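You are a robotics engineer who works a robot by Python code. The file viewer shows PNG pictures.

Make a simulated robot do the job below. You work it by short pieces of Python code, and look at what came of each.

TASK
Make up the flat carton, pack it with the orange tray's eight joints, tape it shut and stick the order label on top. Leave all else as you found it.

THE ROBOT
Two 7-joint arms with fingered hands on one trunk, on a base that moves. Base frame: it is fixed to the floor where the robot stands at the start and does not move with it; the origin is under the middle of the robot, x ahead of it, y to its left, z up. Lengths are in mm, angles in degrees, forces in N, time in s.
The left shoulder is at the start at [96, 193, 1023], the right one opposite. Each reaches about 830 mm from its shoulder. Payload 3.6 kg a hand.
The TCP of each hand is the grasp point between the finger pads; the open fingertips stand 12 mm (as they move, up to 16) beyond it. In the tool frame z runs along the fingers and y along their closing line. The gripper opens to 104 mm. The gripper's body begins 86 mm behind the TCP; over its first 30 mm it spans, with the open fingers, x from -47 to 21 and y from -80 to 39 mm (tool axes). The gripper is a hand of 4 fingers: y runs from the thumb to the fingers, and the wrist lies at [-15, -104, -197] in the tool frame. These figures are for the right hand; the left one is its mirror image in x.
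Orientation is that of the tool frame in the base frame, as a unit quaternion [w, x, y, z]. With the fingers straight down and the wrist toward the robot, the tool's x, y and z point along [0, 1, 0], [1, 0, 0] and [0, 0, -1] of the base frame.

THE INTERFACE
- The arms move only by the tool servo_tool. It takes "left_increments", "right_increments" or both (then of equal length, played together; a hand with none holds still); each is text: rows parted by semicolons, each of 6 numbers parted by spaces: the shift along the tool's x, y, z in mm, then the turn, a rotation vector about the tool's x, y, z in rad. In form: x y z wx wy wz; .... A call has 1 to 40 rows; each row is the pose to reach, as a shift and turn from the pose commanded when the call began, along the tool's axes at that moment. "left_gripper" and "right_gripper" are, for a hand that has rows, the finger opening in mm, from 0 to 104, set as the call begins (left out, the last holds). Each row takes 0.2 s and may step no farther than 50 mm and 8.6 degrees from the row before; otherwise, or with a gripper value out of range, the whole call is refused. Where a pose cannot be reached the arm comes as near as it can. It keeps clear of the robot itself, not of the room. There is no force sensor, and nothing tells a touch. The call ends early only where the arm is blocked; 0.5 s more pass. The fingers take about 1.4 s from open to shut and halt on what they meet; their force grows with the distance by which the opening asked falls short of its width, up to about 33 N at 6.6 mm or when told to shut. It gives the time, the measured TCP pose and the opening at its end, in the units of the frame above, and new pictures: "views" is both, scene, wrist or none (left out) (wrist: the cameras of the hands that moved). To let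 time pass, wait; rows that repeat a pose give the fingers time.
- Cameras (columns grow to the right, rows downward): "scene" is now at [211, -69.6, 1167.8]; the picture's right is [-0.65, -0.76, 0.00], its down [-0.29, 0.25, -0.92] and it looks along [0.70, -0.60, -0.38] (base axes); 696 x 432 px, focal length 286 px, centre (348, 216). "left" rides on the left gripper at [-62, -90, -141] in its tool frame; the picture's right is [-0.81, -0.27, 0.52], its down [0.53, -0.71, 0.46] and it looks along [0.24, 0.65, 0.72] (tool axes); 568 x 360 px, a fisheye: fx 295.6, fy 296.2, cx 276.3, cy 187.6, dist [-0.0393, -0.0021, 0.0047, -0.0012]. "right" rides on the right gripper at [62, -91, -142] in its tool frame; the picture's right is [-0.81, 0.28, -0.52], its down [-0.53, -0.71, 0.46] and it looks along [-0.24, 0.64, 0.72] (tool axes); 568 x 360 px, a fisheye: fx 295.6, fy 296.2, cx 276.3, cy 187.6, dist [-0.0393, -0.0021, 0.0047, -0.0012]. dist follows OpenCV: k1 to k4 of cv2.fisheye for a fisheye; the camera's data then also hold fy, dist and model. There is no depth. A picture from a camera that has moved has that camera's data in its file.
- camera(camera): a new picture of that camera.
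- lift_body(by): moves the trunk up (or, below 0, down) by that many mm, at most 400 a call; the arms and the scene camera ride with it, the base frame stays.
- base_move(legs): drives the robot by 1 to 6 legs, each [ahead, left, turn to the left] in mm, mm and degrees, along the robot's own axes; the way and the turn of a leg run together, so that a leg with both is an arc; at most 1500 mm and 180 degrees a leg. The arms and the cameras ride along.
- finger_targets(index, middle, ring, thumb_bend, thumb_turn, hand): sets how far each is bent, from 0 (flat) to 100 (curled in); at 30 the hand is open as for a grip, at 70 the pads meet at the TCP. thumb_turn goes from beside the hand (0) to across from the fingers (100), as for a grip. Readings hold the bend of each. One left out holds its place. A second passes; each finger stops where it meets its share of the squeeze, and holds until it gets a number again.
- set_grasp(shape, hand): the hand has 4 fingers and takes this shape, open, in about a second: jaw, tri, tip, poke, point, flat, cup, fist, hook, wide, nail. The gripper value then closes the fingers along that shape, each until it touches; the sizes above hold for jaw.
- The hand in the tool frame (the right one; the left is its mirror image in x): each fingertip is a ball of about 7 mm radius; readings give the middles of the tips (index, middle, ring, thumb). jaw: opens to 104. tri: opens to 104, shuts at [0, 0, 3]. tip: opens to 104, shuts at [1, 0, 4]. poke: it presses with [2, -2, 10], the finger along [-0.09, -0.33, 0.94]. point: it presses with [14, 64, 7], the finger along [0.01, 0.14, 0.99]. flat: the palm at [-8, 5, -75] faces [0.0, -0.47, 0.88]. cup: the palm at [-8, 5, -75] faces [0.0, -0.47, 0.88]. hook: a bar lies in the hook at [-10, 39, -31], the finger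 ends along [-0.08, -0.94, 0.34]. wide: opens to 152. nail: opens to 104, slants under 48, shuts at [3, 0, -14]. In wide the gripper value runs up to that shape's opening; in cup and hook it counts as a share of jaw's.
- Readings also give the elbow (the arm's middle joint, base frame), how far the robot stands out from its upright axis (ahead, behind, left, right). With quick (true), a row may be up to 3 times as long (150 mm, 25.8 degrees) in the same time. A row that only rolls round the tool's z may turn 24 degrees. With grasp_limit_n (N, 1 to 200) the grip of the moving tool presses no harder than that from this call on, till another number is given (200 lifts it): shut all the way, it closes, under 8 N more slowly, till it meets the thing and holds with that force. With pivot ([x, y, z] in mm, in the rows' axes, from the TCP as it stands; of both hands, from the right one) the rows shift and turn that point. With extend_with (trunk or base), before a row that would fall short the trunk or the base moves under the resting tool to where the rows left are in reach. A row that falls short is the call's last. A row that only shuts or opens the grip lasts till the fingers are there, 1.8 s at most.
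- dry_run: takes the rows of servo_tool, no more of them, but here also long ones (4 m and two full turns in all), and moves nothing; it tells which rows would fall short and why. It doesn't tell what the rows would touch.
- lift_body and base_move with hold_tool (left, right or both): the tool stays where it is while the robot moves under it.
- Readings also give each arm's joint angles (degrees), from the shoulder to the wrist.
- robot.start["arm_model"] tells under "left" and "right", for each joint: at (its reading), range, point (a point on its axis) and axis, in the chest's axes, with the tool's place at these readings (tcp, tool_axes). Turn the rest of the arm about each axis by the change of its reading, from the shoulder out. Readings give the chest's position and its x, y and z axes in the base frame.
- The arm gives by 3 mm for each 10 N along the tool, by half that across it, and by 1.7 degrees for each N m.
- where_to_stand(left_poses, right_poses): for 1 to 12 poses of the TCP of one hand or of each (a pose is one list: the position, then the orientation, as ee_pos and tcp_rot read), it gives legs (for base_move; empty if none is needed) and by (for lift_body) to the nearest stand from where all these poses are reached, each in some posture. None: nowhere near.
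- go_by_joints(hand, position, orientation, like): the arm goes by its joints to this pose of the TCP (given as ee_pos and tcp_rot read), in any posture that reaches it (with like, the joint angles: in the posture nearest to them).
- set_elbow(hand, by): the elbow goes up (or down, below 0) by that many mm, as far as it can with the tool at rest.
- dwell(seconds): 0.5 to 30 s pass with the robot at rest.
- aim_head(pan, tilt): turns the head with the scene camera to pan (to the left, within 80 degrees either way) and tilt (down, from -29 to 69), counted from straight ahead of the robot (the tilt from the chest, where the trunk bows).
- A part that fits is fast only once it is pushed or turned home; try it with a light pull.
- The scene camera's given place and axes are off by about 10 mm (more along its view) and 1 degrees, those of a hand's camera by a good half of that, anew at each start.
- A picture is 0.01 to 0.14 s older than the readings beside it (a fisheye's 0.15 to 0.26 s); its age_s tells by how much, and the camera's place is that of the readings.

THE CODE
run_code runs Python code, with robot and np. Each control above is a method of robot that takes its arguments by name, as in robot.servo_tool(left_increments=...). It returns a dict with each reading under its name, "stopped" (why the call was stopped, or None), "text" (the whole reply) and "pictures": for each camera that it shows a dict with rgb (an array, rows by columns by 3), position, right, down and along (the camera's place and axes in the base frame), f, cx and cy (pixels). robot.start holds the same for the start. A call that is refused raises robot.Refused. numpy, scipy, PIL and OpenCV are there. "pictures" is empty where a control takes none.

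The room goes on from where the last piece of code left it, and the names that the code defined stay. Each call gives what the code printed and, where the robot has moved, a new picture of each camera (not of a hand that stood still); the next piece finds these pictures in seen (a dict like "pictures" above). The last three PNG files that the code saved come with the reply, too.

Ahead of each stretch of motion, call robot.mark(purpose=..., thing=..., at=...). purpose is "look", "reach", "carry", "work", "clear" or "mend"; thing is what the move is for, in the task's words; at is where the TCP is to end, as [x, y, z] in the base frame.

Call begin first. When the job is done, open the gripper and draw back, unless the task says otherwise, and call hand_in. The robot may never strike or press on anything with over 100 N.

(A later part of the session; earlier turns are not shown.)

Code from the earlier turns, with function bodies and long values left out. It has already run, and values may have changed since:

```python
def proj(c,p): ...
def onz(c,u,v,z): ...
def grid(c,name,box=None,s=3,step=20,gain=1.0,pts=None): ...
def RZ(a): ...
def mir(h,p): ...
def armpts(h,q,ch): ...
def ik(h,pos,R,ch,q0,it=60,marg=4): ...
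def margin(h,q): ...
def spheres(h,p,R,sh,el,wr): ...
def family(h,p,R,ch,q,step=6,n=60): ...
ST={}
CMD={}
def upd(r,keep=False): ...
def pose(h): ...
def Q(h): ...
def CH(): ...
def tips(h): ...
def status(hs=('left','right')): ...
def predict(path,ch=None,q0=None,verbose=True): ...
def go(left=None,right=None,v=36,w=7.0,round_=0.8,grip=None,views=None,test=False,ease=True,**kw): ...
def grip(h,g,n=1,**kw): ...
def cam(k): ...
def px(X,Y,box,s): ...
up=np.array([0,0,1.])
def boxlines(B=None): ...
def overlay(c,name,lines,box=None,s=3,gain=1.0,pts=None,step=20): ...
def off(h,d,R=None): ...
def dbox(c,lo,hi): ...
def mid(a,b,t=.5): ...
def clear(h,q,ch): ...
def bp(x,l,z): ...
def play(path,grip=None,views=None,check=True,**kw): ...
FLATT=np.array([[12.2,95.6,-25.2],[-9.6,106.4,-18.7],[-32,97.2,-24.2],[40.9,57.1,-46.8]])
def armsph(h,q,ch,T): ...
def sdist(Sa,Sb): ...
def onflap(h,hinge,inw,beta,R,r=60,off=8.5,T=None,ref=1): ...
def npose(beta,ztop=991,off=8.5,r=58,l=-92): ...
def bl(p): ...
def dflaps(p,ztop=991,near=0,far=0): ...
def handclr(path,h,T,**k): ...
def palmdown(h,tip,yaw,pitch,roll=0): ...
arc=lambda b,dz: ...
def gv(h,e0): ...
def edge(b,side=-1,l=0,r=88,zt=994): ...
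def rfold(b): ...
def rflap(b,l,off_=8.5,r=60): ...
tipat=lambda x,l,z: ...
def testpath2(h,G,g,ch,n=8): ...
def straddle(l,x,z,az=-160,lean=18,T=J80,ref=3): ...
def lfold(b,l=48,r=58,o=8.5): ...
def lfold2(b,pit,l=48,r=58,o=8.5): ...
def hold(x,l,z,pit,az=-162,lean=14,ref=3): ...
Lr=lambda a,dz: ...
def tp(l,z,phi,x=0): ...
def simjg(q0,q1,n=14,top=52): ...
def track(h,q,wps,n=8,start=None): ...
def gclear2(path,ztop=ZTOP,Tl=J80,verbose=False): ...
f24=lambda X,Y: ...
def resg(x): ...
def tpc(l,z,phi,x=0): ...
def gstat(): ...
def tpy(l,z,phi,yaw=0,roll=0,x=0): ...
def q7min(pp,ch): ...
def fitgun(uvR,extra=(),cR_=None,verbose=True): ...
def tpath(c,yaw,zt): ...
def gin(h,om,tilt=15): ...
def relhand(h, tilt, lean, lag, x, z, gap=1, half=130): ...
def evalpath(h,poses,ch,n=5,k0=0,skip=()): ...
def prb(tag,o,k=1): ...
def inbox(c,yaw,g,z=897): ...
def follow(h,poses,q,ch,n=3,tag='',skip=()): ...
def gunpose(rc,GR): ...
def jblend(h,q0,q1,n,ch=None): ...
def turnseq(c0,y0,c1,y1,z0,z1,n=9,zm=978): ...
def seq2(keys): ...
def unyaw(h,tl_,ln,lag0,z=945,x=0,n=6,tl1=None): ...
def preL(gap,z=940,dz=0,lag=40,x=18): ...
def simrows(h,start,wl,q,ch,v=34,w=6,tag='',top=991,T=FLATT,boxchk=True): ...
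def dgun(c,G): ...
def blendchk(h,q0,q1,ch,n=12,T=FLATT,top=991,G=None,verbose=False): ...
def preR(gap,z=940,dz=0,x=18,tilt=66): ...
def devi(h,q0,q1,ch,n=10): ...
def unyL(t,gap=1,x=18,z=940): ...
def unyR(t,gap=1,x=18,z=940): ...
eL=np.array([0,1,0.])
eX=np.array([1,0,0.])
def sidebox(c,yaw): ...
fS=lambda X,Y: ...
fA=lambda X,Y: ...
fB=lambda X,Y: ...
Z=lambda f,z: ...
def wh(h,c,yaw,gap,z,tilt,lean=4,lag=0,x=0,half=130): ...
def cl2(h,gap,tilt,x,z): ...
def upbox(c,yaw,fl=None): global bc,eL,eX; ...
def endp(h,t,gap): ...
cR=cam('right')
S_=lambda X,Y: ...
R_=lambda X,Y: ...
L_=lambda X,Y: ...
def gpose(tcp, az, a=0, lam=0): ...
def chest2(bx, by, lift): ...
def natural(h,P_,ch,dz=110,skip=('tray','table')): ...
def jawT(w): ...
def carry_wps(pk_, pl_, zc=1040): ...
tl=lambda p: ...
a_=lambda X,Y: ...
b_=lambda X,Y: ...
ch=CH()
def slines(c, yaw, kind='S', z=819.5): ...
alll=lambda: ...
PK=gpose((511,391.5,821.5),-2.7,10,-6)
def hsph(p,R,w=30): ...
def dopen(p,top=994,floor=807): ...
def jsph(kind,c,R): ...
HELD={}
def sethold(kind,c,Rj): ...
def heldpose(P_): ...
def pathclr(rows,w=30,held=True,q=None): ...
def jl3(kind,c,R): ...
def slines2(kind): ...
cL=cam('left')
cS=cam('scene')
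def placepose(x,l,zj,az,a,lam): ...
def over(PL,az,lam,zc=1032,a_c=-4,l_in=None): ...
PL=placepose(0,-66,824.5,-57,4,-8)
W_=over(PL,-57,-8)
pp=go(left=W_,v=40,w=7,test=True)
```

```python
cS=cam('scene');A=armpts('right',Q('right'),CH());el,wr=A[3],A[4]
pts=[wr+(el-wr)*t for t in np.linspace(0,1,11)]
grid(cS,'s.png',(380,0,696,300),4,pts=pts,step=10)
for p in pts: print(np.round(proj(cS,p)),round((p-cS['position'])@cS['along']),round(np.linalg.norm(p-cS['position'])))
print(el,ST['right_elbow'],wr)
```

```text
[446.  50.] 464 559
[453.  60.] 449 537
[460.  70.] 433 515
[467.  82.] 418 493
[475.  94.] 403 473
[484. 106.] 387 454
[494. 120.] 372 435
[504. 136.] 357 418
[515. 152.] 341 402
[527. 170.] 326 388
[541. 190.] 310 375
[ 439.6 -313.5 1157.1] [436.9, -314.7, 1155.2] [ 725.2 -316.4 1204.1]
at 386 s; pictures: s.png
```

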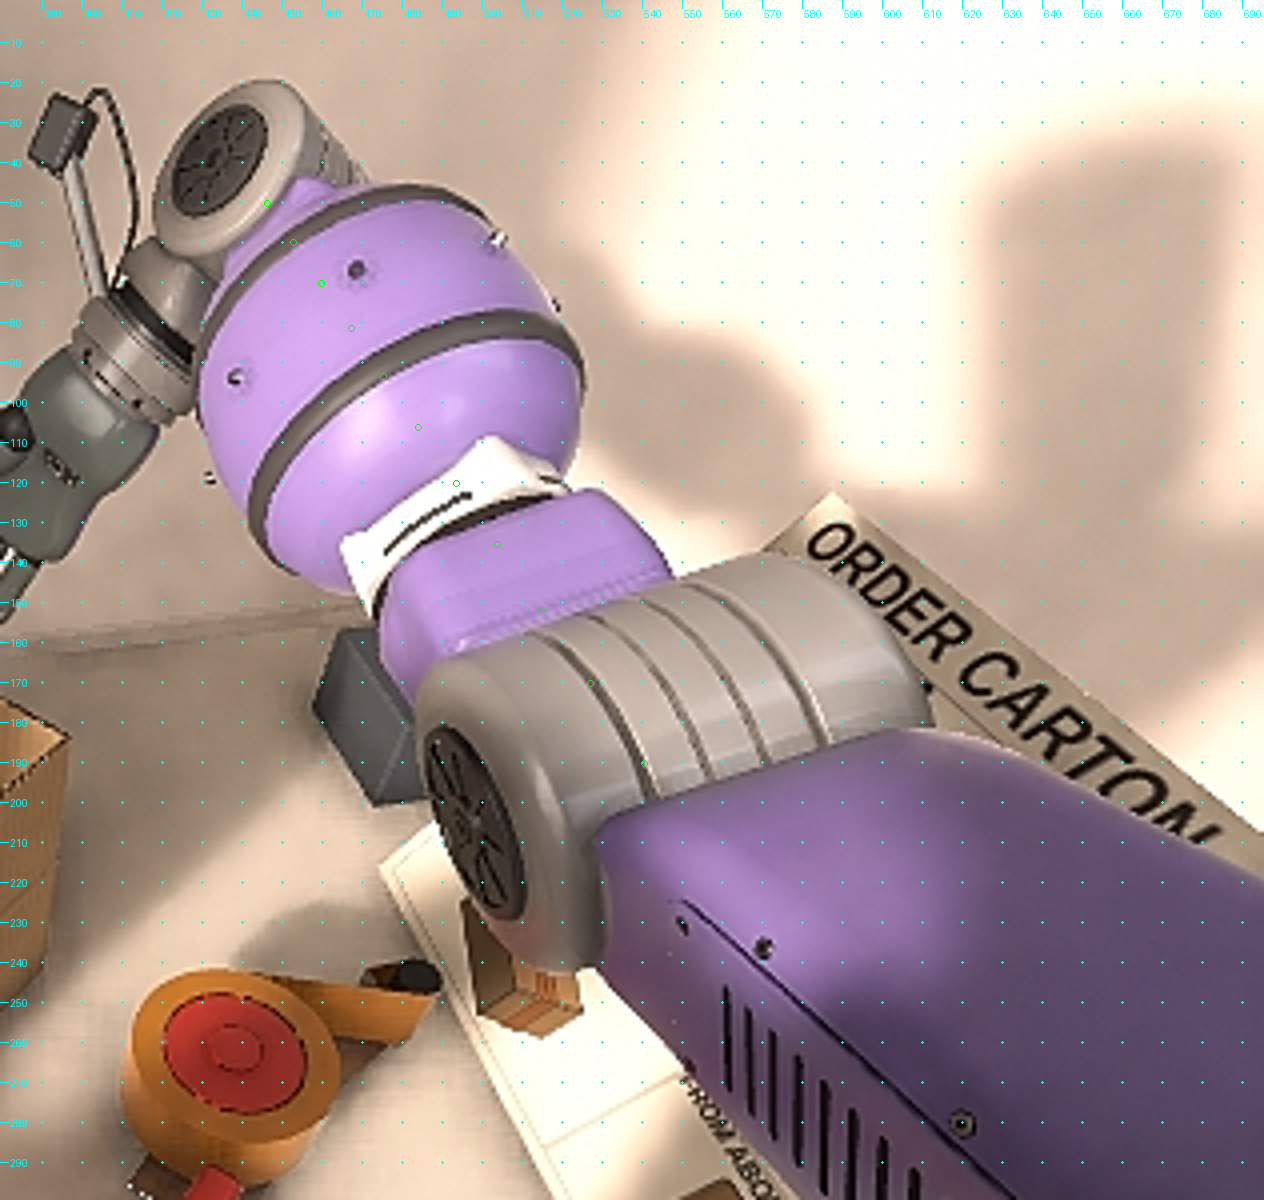

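```python
def spheres(h,p,R,sh,el,wr):
    S=[(sh+(el-sh)*t,55,'upper') for t in np.linspace(.3,1,5)]+[(el+(wr-el)*t,r,'fore') for t,r in((0,58),(.2,50),(.38,50),(.52,65),(.66,65),(.84,42),(1,48))]
    S+=[(p+R@mir(h,[-15,-72,-153]),44,'wrist'),(p+R@mir(h,[-13,-35,-110]),40,'palm'),(p+R@mir(h,[-12,5,-88]),30,'palm'),(p+R@mir(h,[66,-98,-152]),24,'cam')]
    return S
qb=predict(pp,verbose=False)['left']
for a,l_,dz in((4,-66,0),(12,-60,0),(12,-60,10),(20,-52,0),(20,-52,10)):
    PL=placepose(0,l_,824.5+dz,-57,a,-8);q,e=ik('left',*PL,ch,qb);o=[]
    for qq in family('left',*PL,ch,q,step=14,n=5):
        A=armpts('left',qq,ch);o.append((round(qq[2]),round(A[3][2]),round(min(dopen(c)-r for c,r,n in spheres('left',*A)[:12]))))
    print(a,l_,dz,round(e),'q4',round(q[3]),'hand',round(min(dopen(c)-r for c,r,n in hsph(*PL,38))),sorted(o))
```

```text
4 -66 0 0 q4 39 hand 7 [(-82, 1124, 7), (-72, 1112, 3), (-62, 1102, 0), (-52, 1093, -3), (-42, 1086, -5), (-31, 1080, -6), (-21, 1077, -6), (-11, 1076, -6), (-1, 1078, -4), (8, 1081, -3)]
12 -60 0 0 q4 26 hand 5 [(-83, 1138, 28), (-73, 1132, 26), (-63, 1126, 24), (-53, 1121, 23), (-43, 1117, 21), (-33, 1113, 19), (-23, 1112, 19), (-13, 1111, 19), (-2, 1111, 19), (6, 1113, 20)]
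12 -60 10 0 q4 31 hand 5 [(-83, 1141, 34), (-73, 1133, 31), (-63, 1125, 29), (-53, 1118, 26), (-43, 1113, 24), (-33, 1109, 22), (-23, 1106, 21), (-13, 1105, 21), (-3, 1106, 21), (4, 1107, 22)]
20 -52 0 9 q4 6 hand 4 [(-37, 1168, 48)]
20 -52 10 4 q4 15 hand 4 [(-35, 1148, 48)]
at 386 s; pictures: none, as the robot has not moved
```

```python
PL=placepose(0,-59,826,-57,12,-8);print(bl(PL[0]))
W_=over(PL,-57,-8,a_c=-2)
pp=go(left=W_,v=38,w=7,test=True);q=pathclr(pp['left']+[PL],w=24)
play(pp);status(('left',));print(bl(pose('left')[0]-CMD['left'][0]+bp(0,0,0)))
def look3(name='',extra=()):
    global cS,cL,cR
    cS=cam('scene');cL=cam('left');cR=cam('right');L=boxlines()+list(extra)
    overlay(cS,'s.png',L,(190,90,450,340),4,gain=1.4);overlay(cR,'r.png',L,(120,90,420,360),4,gain=2.0);overlay(cL,'l.png',L,(100,0,568,360),2.8,gain=2.0)
look3(extra=jl3('S',*heldpose(pose('left'))))
```

```text
[ 37. -60. 831.]
pred left 20 rows err 0.1 marg 13 q [ 73. -10. -35.  36.  29. -63. -32.] {'sill': (58, 'fore', 0)}
dry: every row is in reach
left fingertips at the last pose, as now bent (base frame): [[722.0, -127.0, 846.0], [735.0, -118.0, 849.0], [747.0, -108.0, 855.0], [703.0, -93.0, 856.0]]
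21 rows marg 11 {'hand': (6, 'h14', 19), 'arm': (18, 'fore', 20), 'right': (39, 17), 'joint': (10, 'j', 13), 'lwall': (72, 'fore', 0), 'sill': (58, 'fore', 0)} [ 74. -12. -34.  29.  29. -57. -35.]
left tcp [ 716.  -108.4  854.5] err [-0.2 -0.3  1.4] rot [ 0.1 -0.1 -0.3] q [ 77.  -6. -52.  36.  44. -59. -27.] el [420.1, 75.1, 1116.1] w 23.0 {}
t 390.0 base [105.5, -65.5, 0.1] chest [130.5, -63.1, 1266.1]
[-0. -0.  1.]
at 390 s; pictures: scene, left, s.png, r.png, l.png
```

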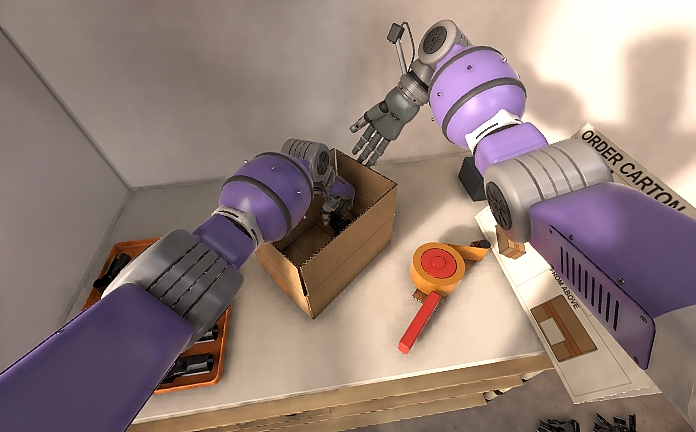

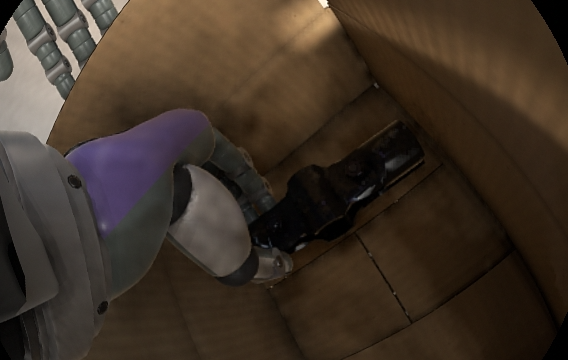

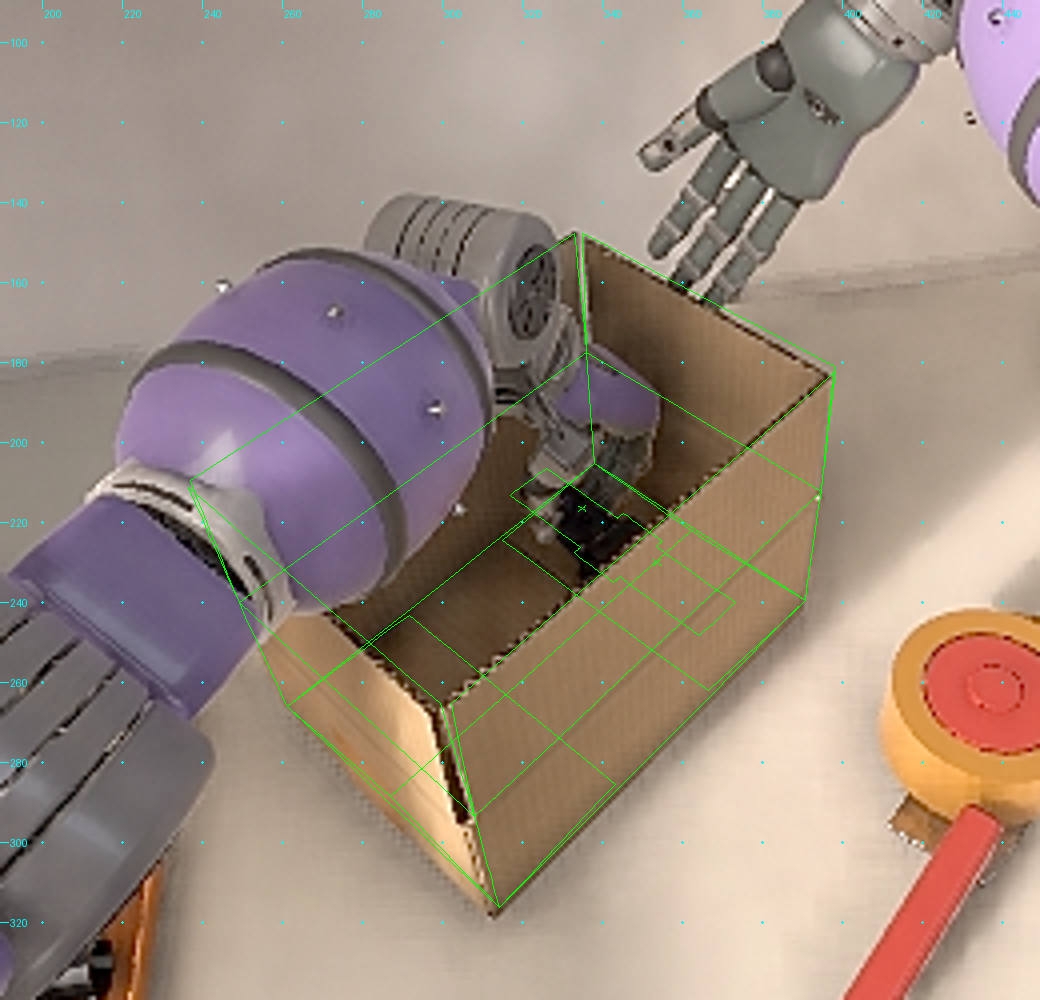

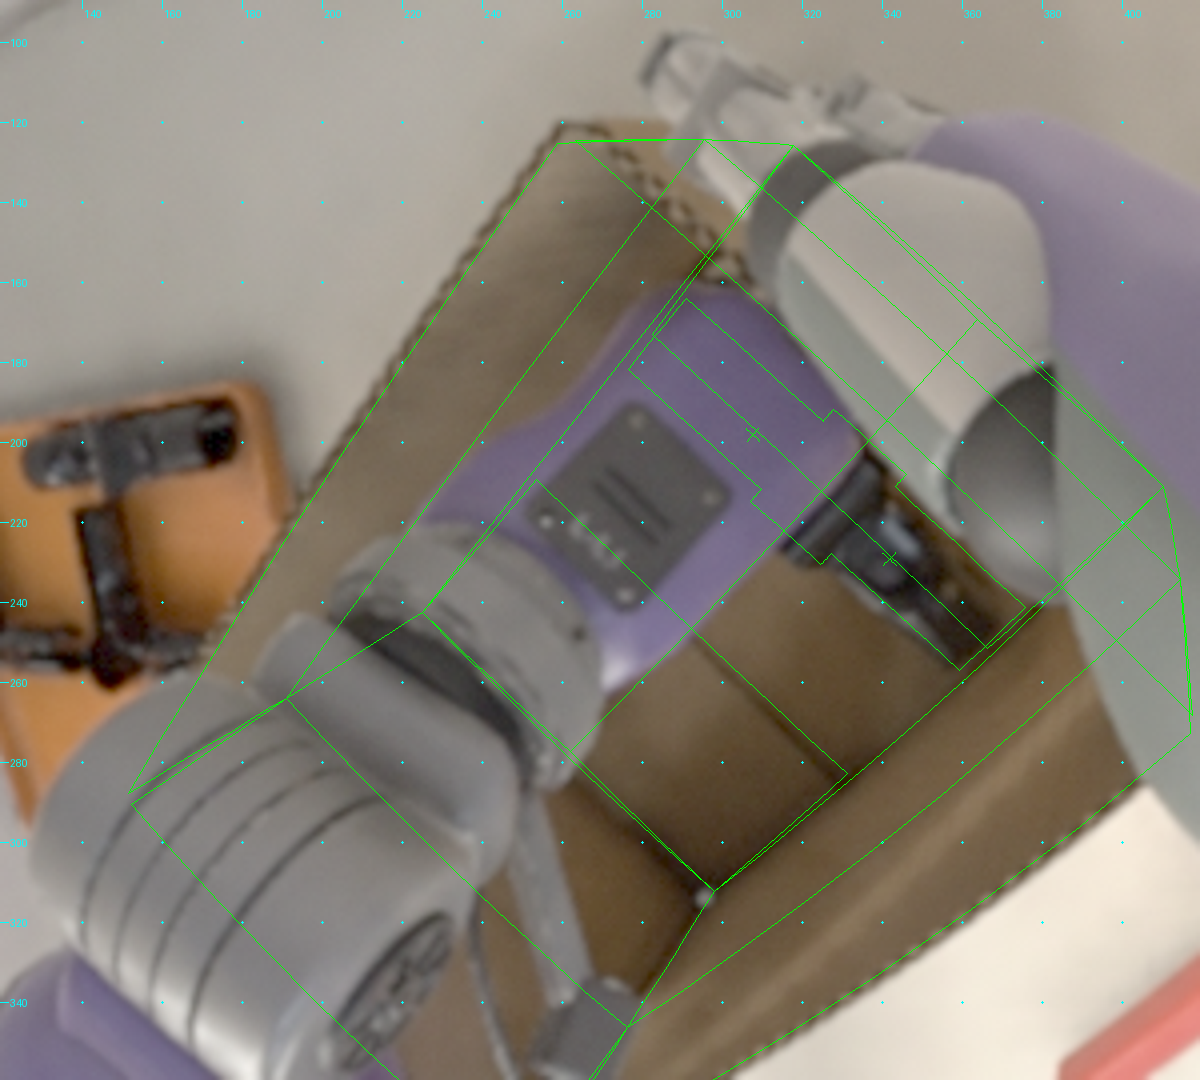

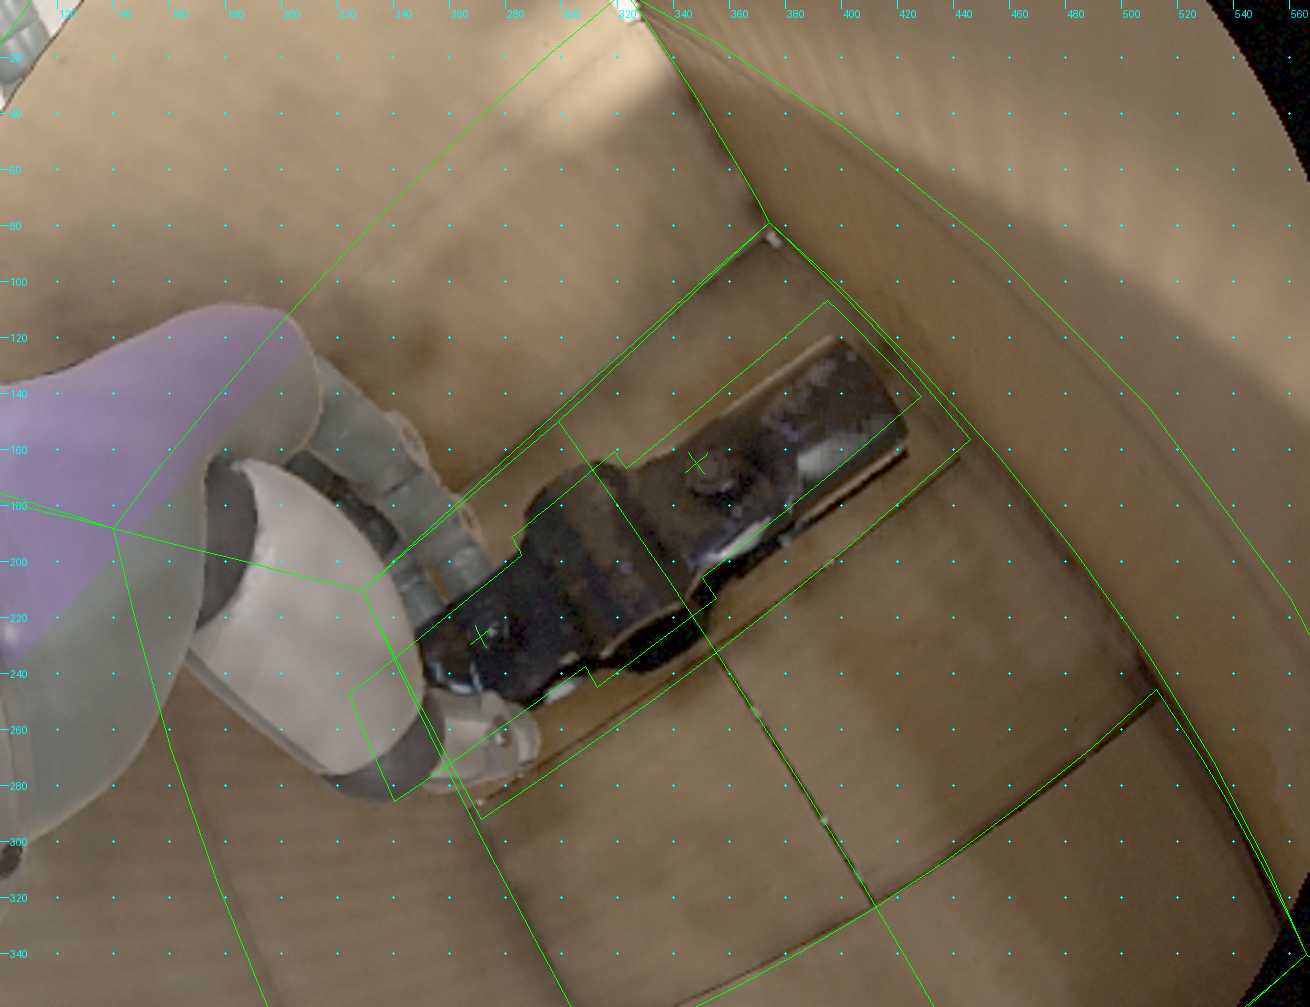

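```python
e_=pose('left')[0]-CMD['left'][0]
go(left=[(PL[0]-up*1.5,PL[1])],v=12);print(pose('left')[0]-CMD['left'][0]-e_)
robot.mark(purpose='clear',thing='straight joint',at=[float(v) for v in PL[0]+up*60])
grip('left',42);print(ST['left_grip_width'])
PK=gpose((456.5,393.5,821.5),-2.7,12,-6)
back=[(PL[0]+up*30+eL*2,PL[1])]+over(PL,-57,-8,a_c=-2)[::-1][1:]+[(PK[0]+[25,-45,105],gpose((0,0,0),-8,4,-6)[1]),(PK[0]+up*50,PK[1])]
pp=go(left=back,v=40,w=7,test=True);q=pathclr(pp['left']+[PK],w=42,held=False)
look3()
```

```text
[ 0.7 -2.2  0.2]
42.1
pred left 21 rows err 0.4 marg 14 q [ 16.  94. -36. 109.  57. -33.  35.] {'lwall': (-10, 'fore', 15)}
dry: every row is in reach
left fingertips at the last pose, as now bent (base frame): [[484.0, 387.0, 862.0], [484.0, 404.0, 864.0], [486.0, 420.0, 870.0], [427.0, 395.0, 876.0]]
22 rows marg 14 {'hand': (6, 'h14', 0), 'arm': (26, 'fore', 0), 'right': (41, 1), 'lwall': (-10, 'fore', 15), 'sill': (32, 'fore', 21)} [ 16.  85. -36. 102.  51. -33.  32.]
at 392 s; pictures: scene, left, s.png, r.png, l.png
```

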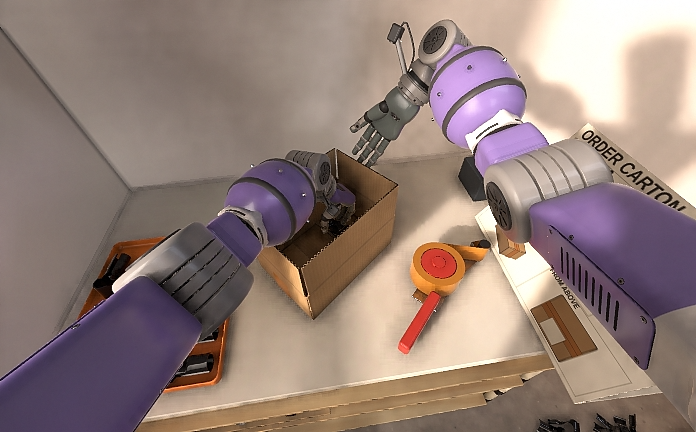

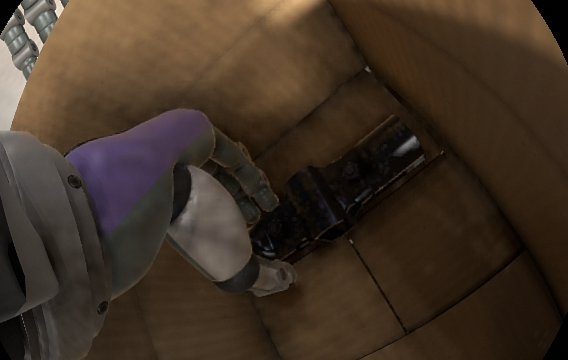

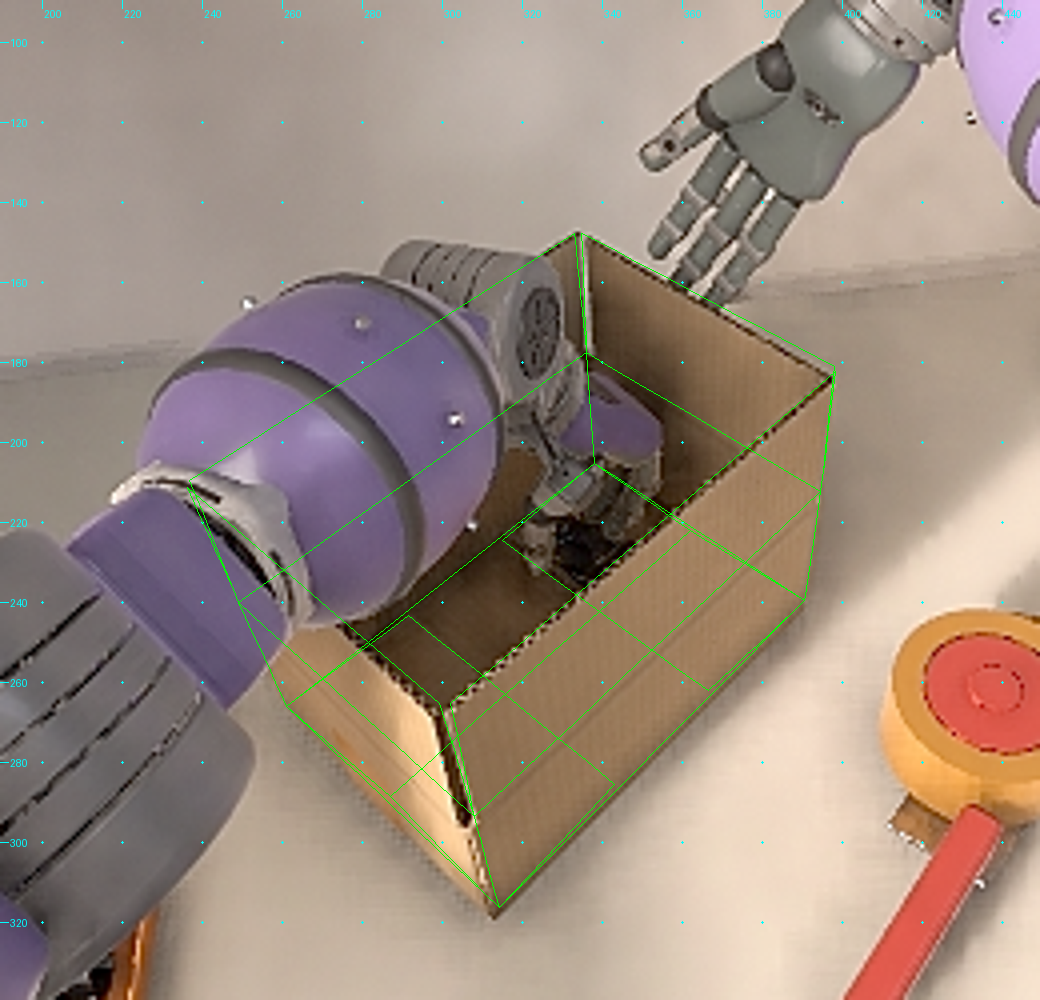

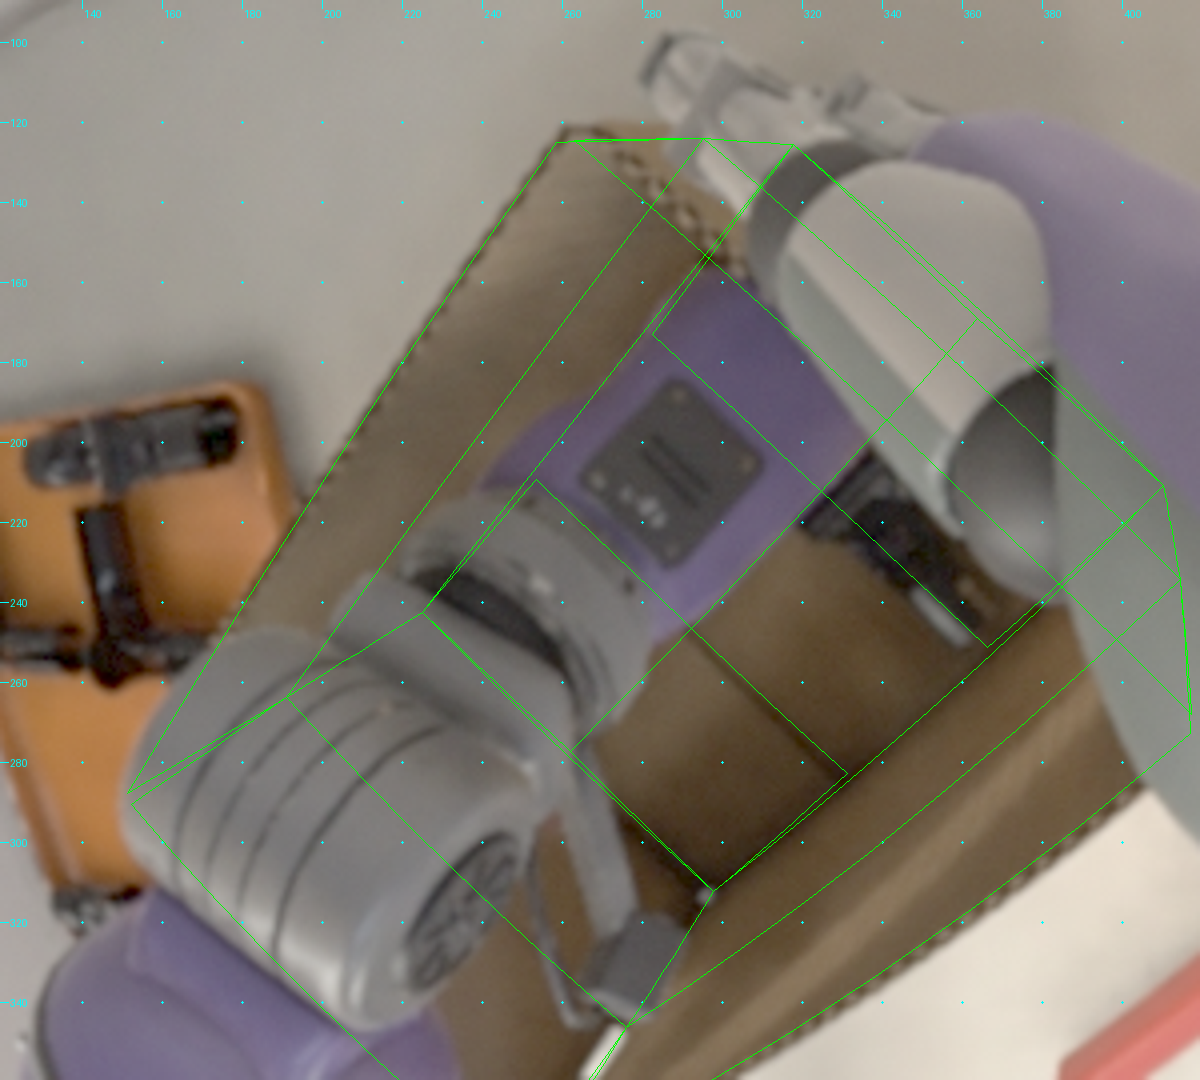

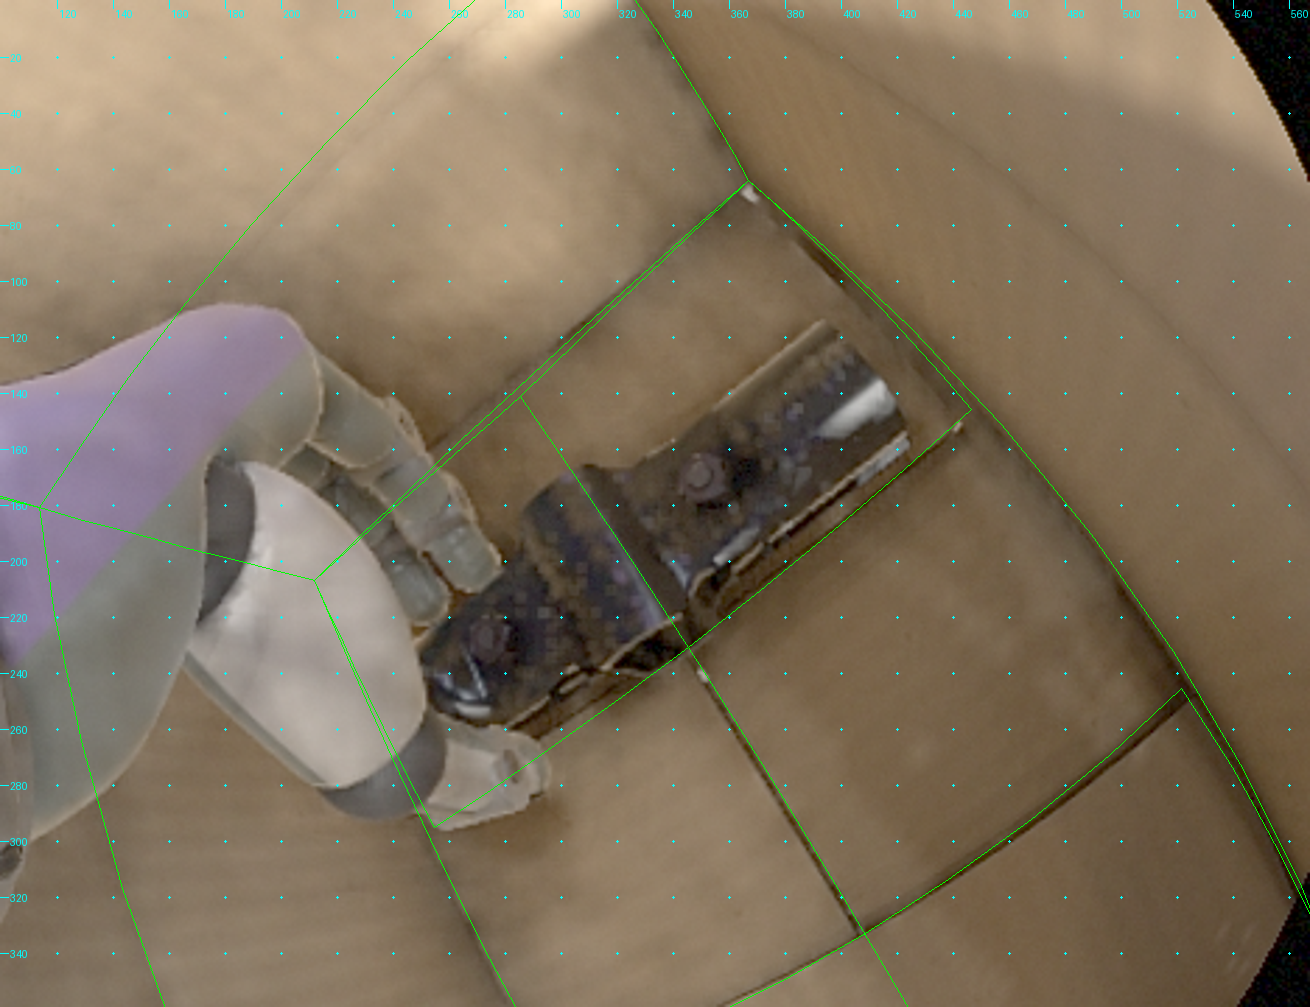

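```python
IM=gpose((590,200,960),-12,2,-6)
back=[(PL[0]+up*30+eL*2,PL[1])]+over(PL,-57,-8,a_c=-2)[::-1][1:4]+[IM]
pp=go(left=back,v=40,w=7,test=True);q=pathclr(pp['left'],w=42,held=False)
F=family('left',*IM,CH(),q,step=10,n=20);print(armpts('left',q,CH())[3],min(armpts('left',f_,CH())[3][2] for f_ in F))
```

```text
pred left 16 rows err 0.4 marg 17 q [ 49.  57. -35. 116.  43. -73.  28.] {'lwall': (46, 'fore', 15), 'sill': (58, 'fore', 14)}
dry: every row is in reach
left fingertips at the last pose, as now bent (base frame): [[616.0, 188.0, 956.0], [619.0, 205.0, 958.0], [623.0, 221.0, 964.0], [561.0, 207.0, 960.0]]
16 rows marg 17 {'hand': (6, 'h14', 0), 'arm': (26, 'fore', 0), 'right': (42, 1), 'lwall': (46, 'fore', 15), 'sill': (58, 'fore', 14)} [ 49.  57. -35. 116.  43. -73.  28.]
[ 262.6  383.  1115.6] 975.8032299940583
at 392 s; pictures: scene
```

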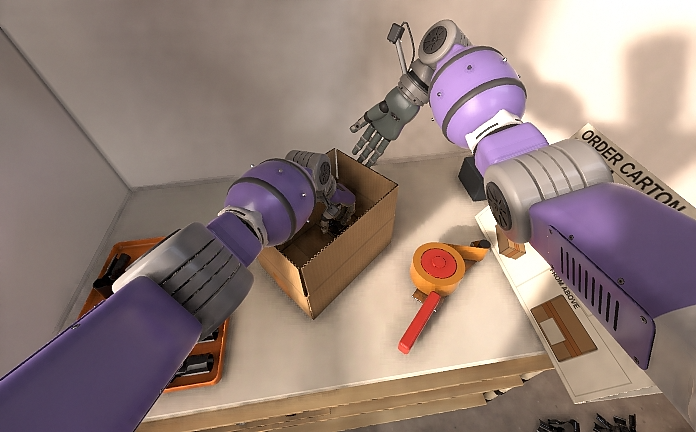

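```python
def elbow_low(h='left',extra=4):
    z0=ST[h+'_elbow'][2];F=family(h,*CMD[h],CH(),Q(h),step=10,n=22);zmin=min(armpts(h,f_,CH())[3][2] for f_ in F)
    r=upd(robot.set_elbow(hand=h,by=float(zmin+extra-z0)),keep=True);print('elbow',z0,'->',ST[h+'_elbow'],np.round(Q(h)))
robot.mark(purpose='reach',thing='straight joint',at=[float(v) for v in PK[0]])
play(pp);status(('left',));cLa=cam('left');cRa=cam('right')
elbow_low(extra=2)
pp=go(left=[(PK[0]+[25,-45,100],gpose((0,0,0),-4,8,-6)[1]),(PK[0]+up*50,PK[1])],v=40,w=7,test=True);q=pathclr(pp['left']+[PK],w=42,held=False)
overlay(cRa,'r.png',jl3('S',bp(0,-60,824),RZ(-53)),(120,90,420,360),4,gain=2.0)
```

```text
left tcp [589.7 198.5 962.6] err [-0.3 -1.5  2.6] rot [ 0.1 -0.1 -0.1] q [ 57.  62. -46. 116.  45. -70.  34.] el [269.0, 395.1, 1144.4] w 42.8 {'lwall': (34, 'fore')}
t 395.8 base [105.5, -65.5, 0.1] chest [130.4, -63.8, 1265.5]
elbow 1144.4 -> [268.1, 202.6, 977.5] [ 36.  13.   8. 116.  17. -99. -14.]
pred left 9 rows err 0.1 marg 15 q [ 15.  23.  35. 108.  29. -92. -28.] {'lwall': (45, 'wrist', 8), 'sill': (41, 'fore', 8)}
dry: every row is in reach
left fingertips at the last pose, as now bent (base frame): [[483.0, 387.0, 862.0], [484.0, 404.0, 864.0], [486.0, 420.0, 870.0], [428.0, 394.0, 876.0]]
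10 rows marg 15 {'hand': (106, 'h3', 0), 'arm': (204, 'fore', 0), 'right': (322, 0), 'lwall': (45, 'wrist', 8), 'sill': (38, 'fore', 9)} [ 13.  20.  34. 102.  28. -84. -31.]
at 398 s; pictures: scene, left, r.png
```

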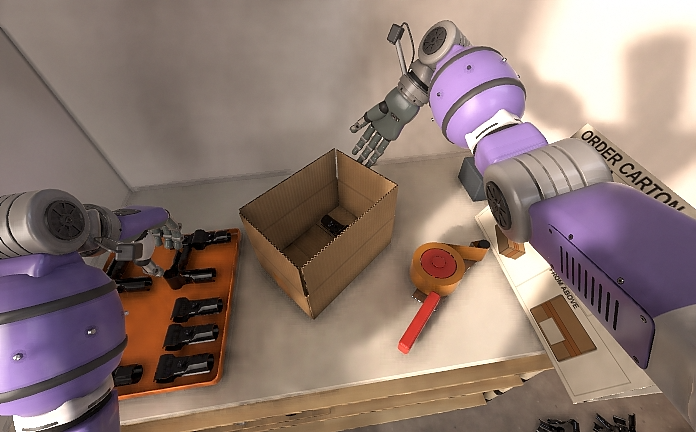

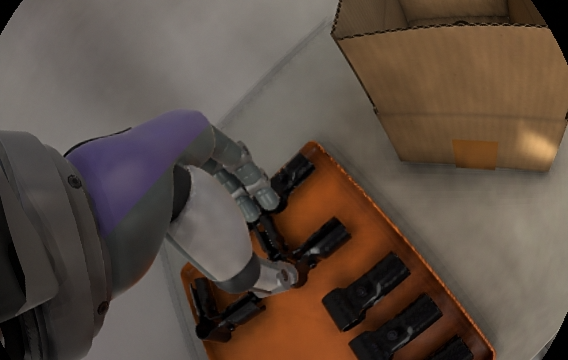

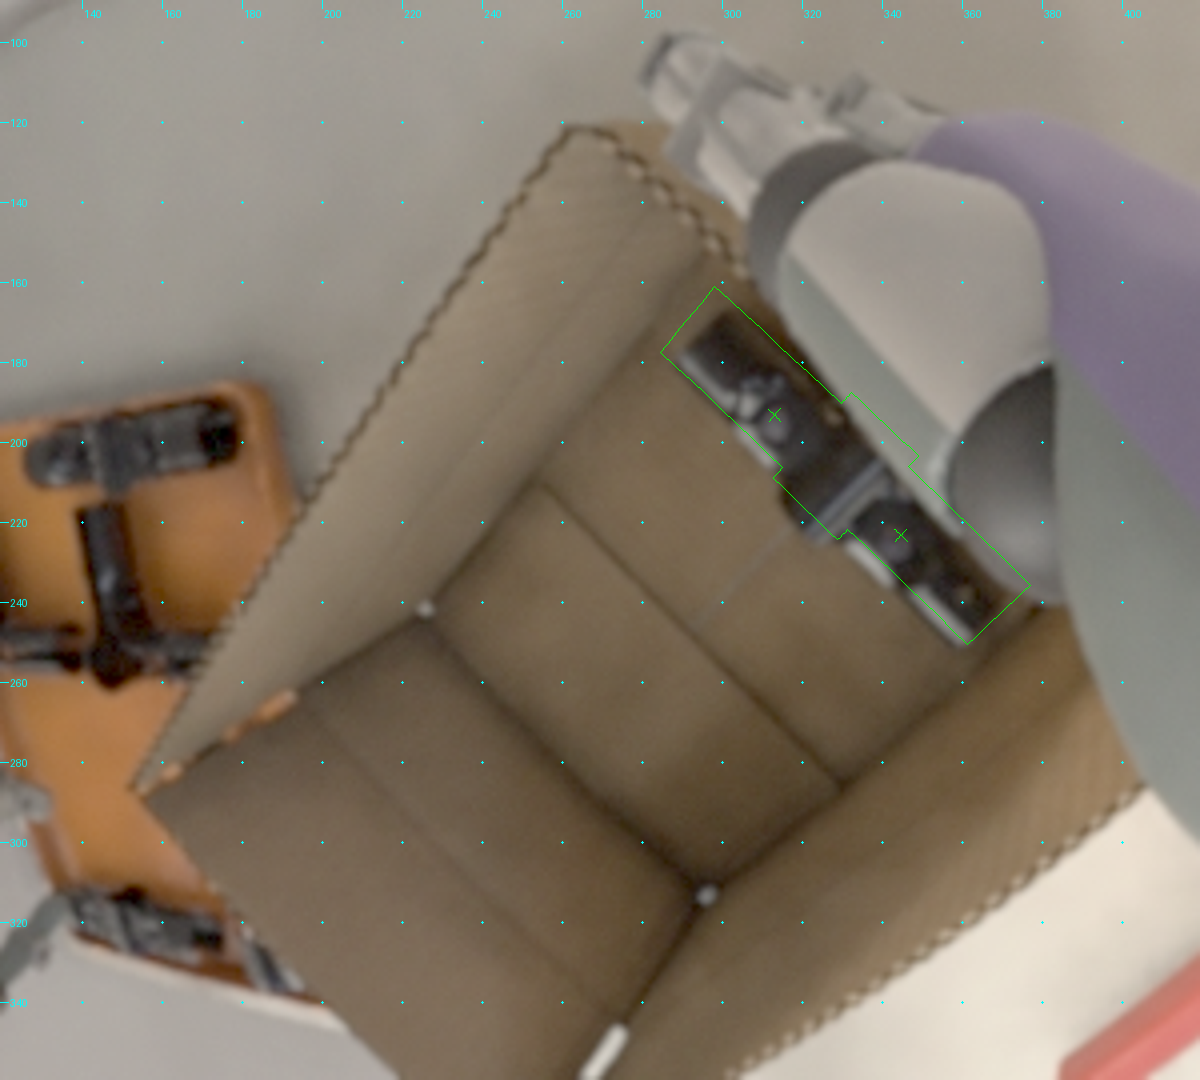

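```python
PK=gpose((455.3,392.5,821.5),-2.7,13,-6)
go(left=[(PK[0]+[25,-45,100],gpose((0,0,0),-4,8,-6)[1]),(PK[0]+up*45,PK[1]),PK],v=[40,36,18],w=7,round_=.6);status(('left',))
grip('left',0,grasp_limit_n=28);print(ST['left_grip_width'],ST['left_fingertips'])
sethold('S',(455.5,356,819.5),RZ(1.0))
robot.mark(purpose='carry',thing='straight joint',at=[float(v) for v in bp(37,-10,826)])
go(left=[off('left',[0,-3,25]),off('left',[12,-22,75])],v=[15,30]);status(('left',))
cL=cam('left');overlay(cL,'l.png',jl3('S',*heldpose(pose('left'))),(160,60,520,340),3.6,gain=1.8)
```

```text
left tcp [458.1 392.7 824.2] err [2.8 0.2 2.7] rot [ 0.   0.2 -0.2] q [ 14.  20.  33. 102.  27. -86. -30.] el [155.0, 254.8, 974.0] w 43.3 {'lwall': (47, 'wrist'), 'sill': (40, 'fore'), 'tray': (35, 'palm')}
t 400.7 base [105.5, -65.5, 0.1] chest [129.5, -64.3, 1266.5]
25.2 [[-5.3, 15.6, 3.5], [10.3, 15.3, 1.4], [26.7, 13.8, 1.0], [1.2, -24.3, 3.1]]
left tcp [465.8 369.3 898.3] err [-1.5 -1.2  1.8] rot [-0.1 -0.1 -0.3] q [ 18.  22.  32. 113.  27. -99. -24.] el [174.7, 261.7, 976.2] w 0.0 {'sill': (66, 'fore')}
t 404.1 base [105.5, -65.5, 0.1] chest [131.5, -65.2, 1266.0]
at 404 s; pictures: scene, left, l.png
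```

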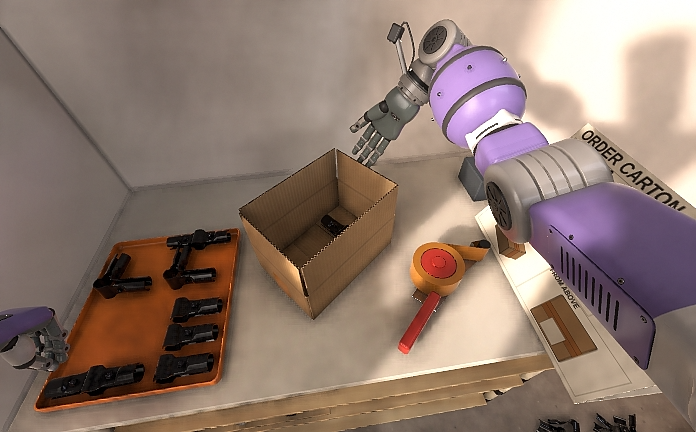

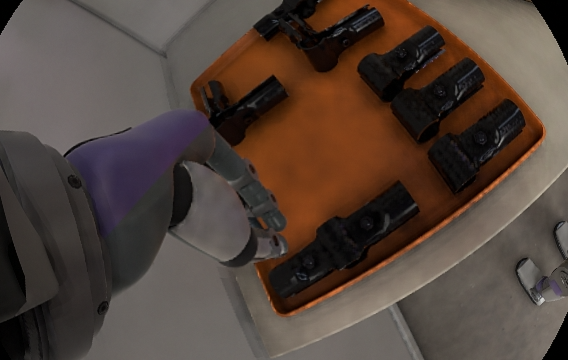

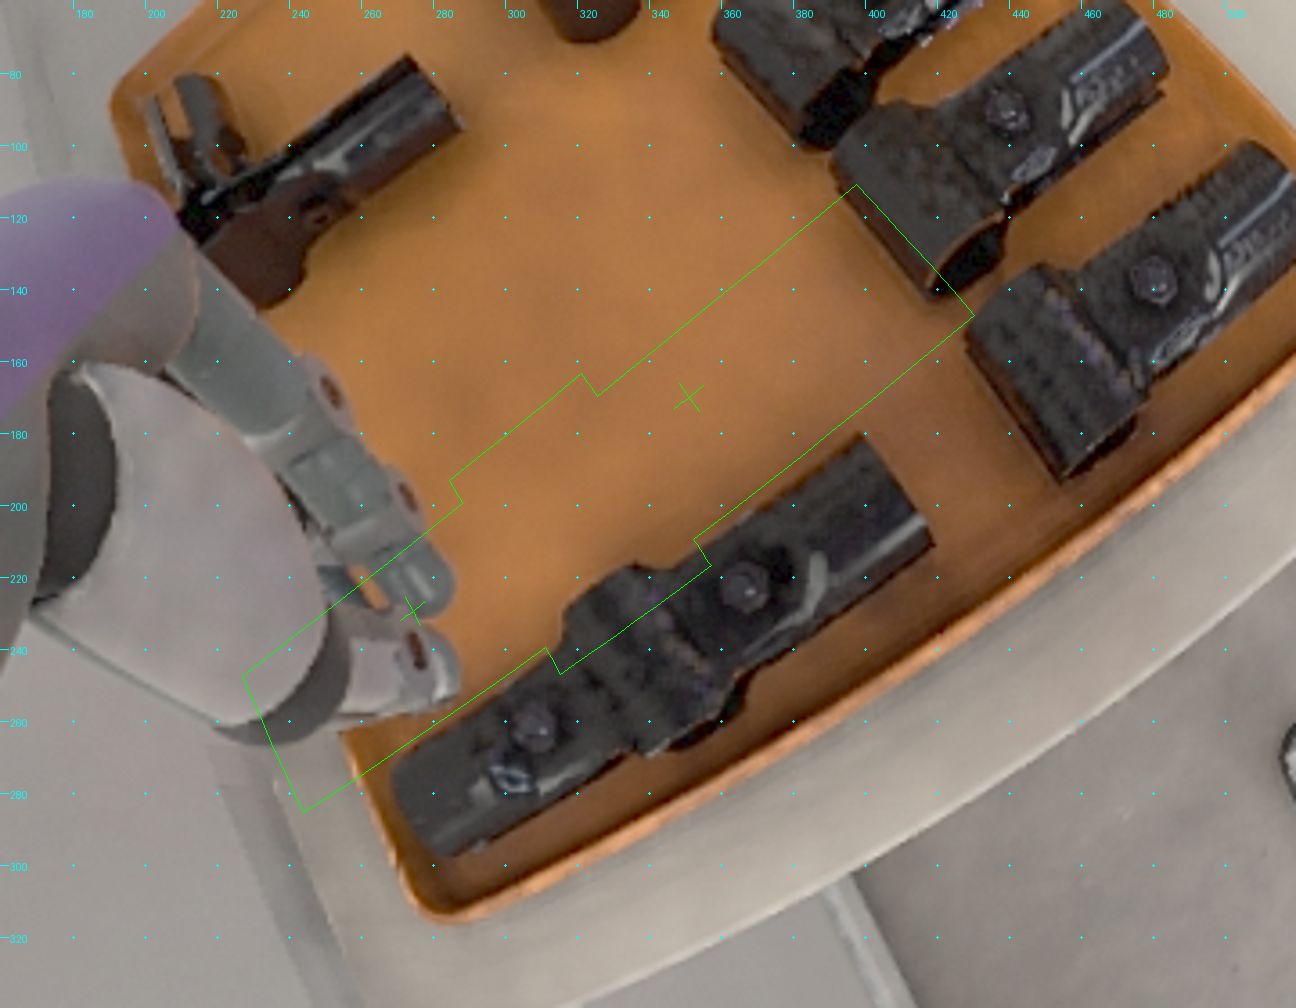

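```python
f_=lambda X,Y:(cL,*px(X,Y,(160,60),3.6))
b1=onz(*f_(745,586),831);b2=onz(*f_(535,725),831);print(b1,b2,np.linalg.norm(b1-b2))
cS1=(b1+b2)/2;yw=np.degrees(np.arctan2(-(b2-b1)[0],(b2-b1)[1]));print(cS1,yw)
print([np.round(onz(*f_(*p),817)) for p in((445,920),(700,800),(340,735),(1290,365))])
tc=cS1+RZ(yw)@np.array([0.5,34,0]);PK=gpose((tc[0]-2,tc[1],818),yw,5,-5);print(PK[0])
robot.mark(purpose='mend',thing='straight joint',at=[float(v) for v in PK[0]])
go(left=[(PK[0]+up*50+[3,-5,0],PK[1]),(PK[0]+up*32,PK[1]),PK],v=[14,10,14],w=7,round_=.6,grip={'left':43});status(('left',));print(np.round(tips('left')),ST['left_grip_width'])
cL=cam('left');overlay(cL,'l.png',jl3('S',np.r_[cS1[:2],819.5],RZ(yw)),(160,60,520,340),3.6,gain=1.8,pts=list(tips('left')))
```

```text
[452.8 322.2 831. ] [453.7 381.2 831. ] 59.09175523600994
[453.3 351.7 831. ] -0.8393938737148535
[array([425., 435., 817.]), array([419., 359., 817.]), array([485., 439., 817.]), array([415., 184., 817.])]
[452.3 385.7 818. ]
left tcp [453.8 386.  826.5] err [1.5 0.3 8.5] rot [-0.   0.2 -0.1] q [ 10.  16.  38. 107.  31. -80. -32.] el [130.6, 229.8, 965.3] w 43.4 {'lwall': (52, 'wrist'), 'sill': (44, 'fore'), 'tray': (41, 'palm')}
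t 406.4 base [105.5, -65.5, 0.1] chest [129.8, -65.6, 1266.5]
[[482. 380. 819.]
 [481. 397. 821.]
 [483. 414. 826.]
 [423. 387. 826.]] 43.4
at 406 s; pictures: scene, left, l.png
```

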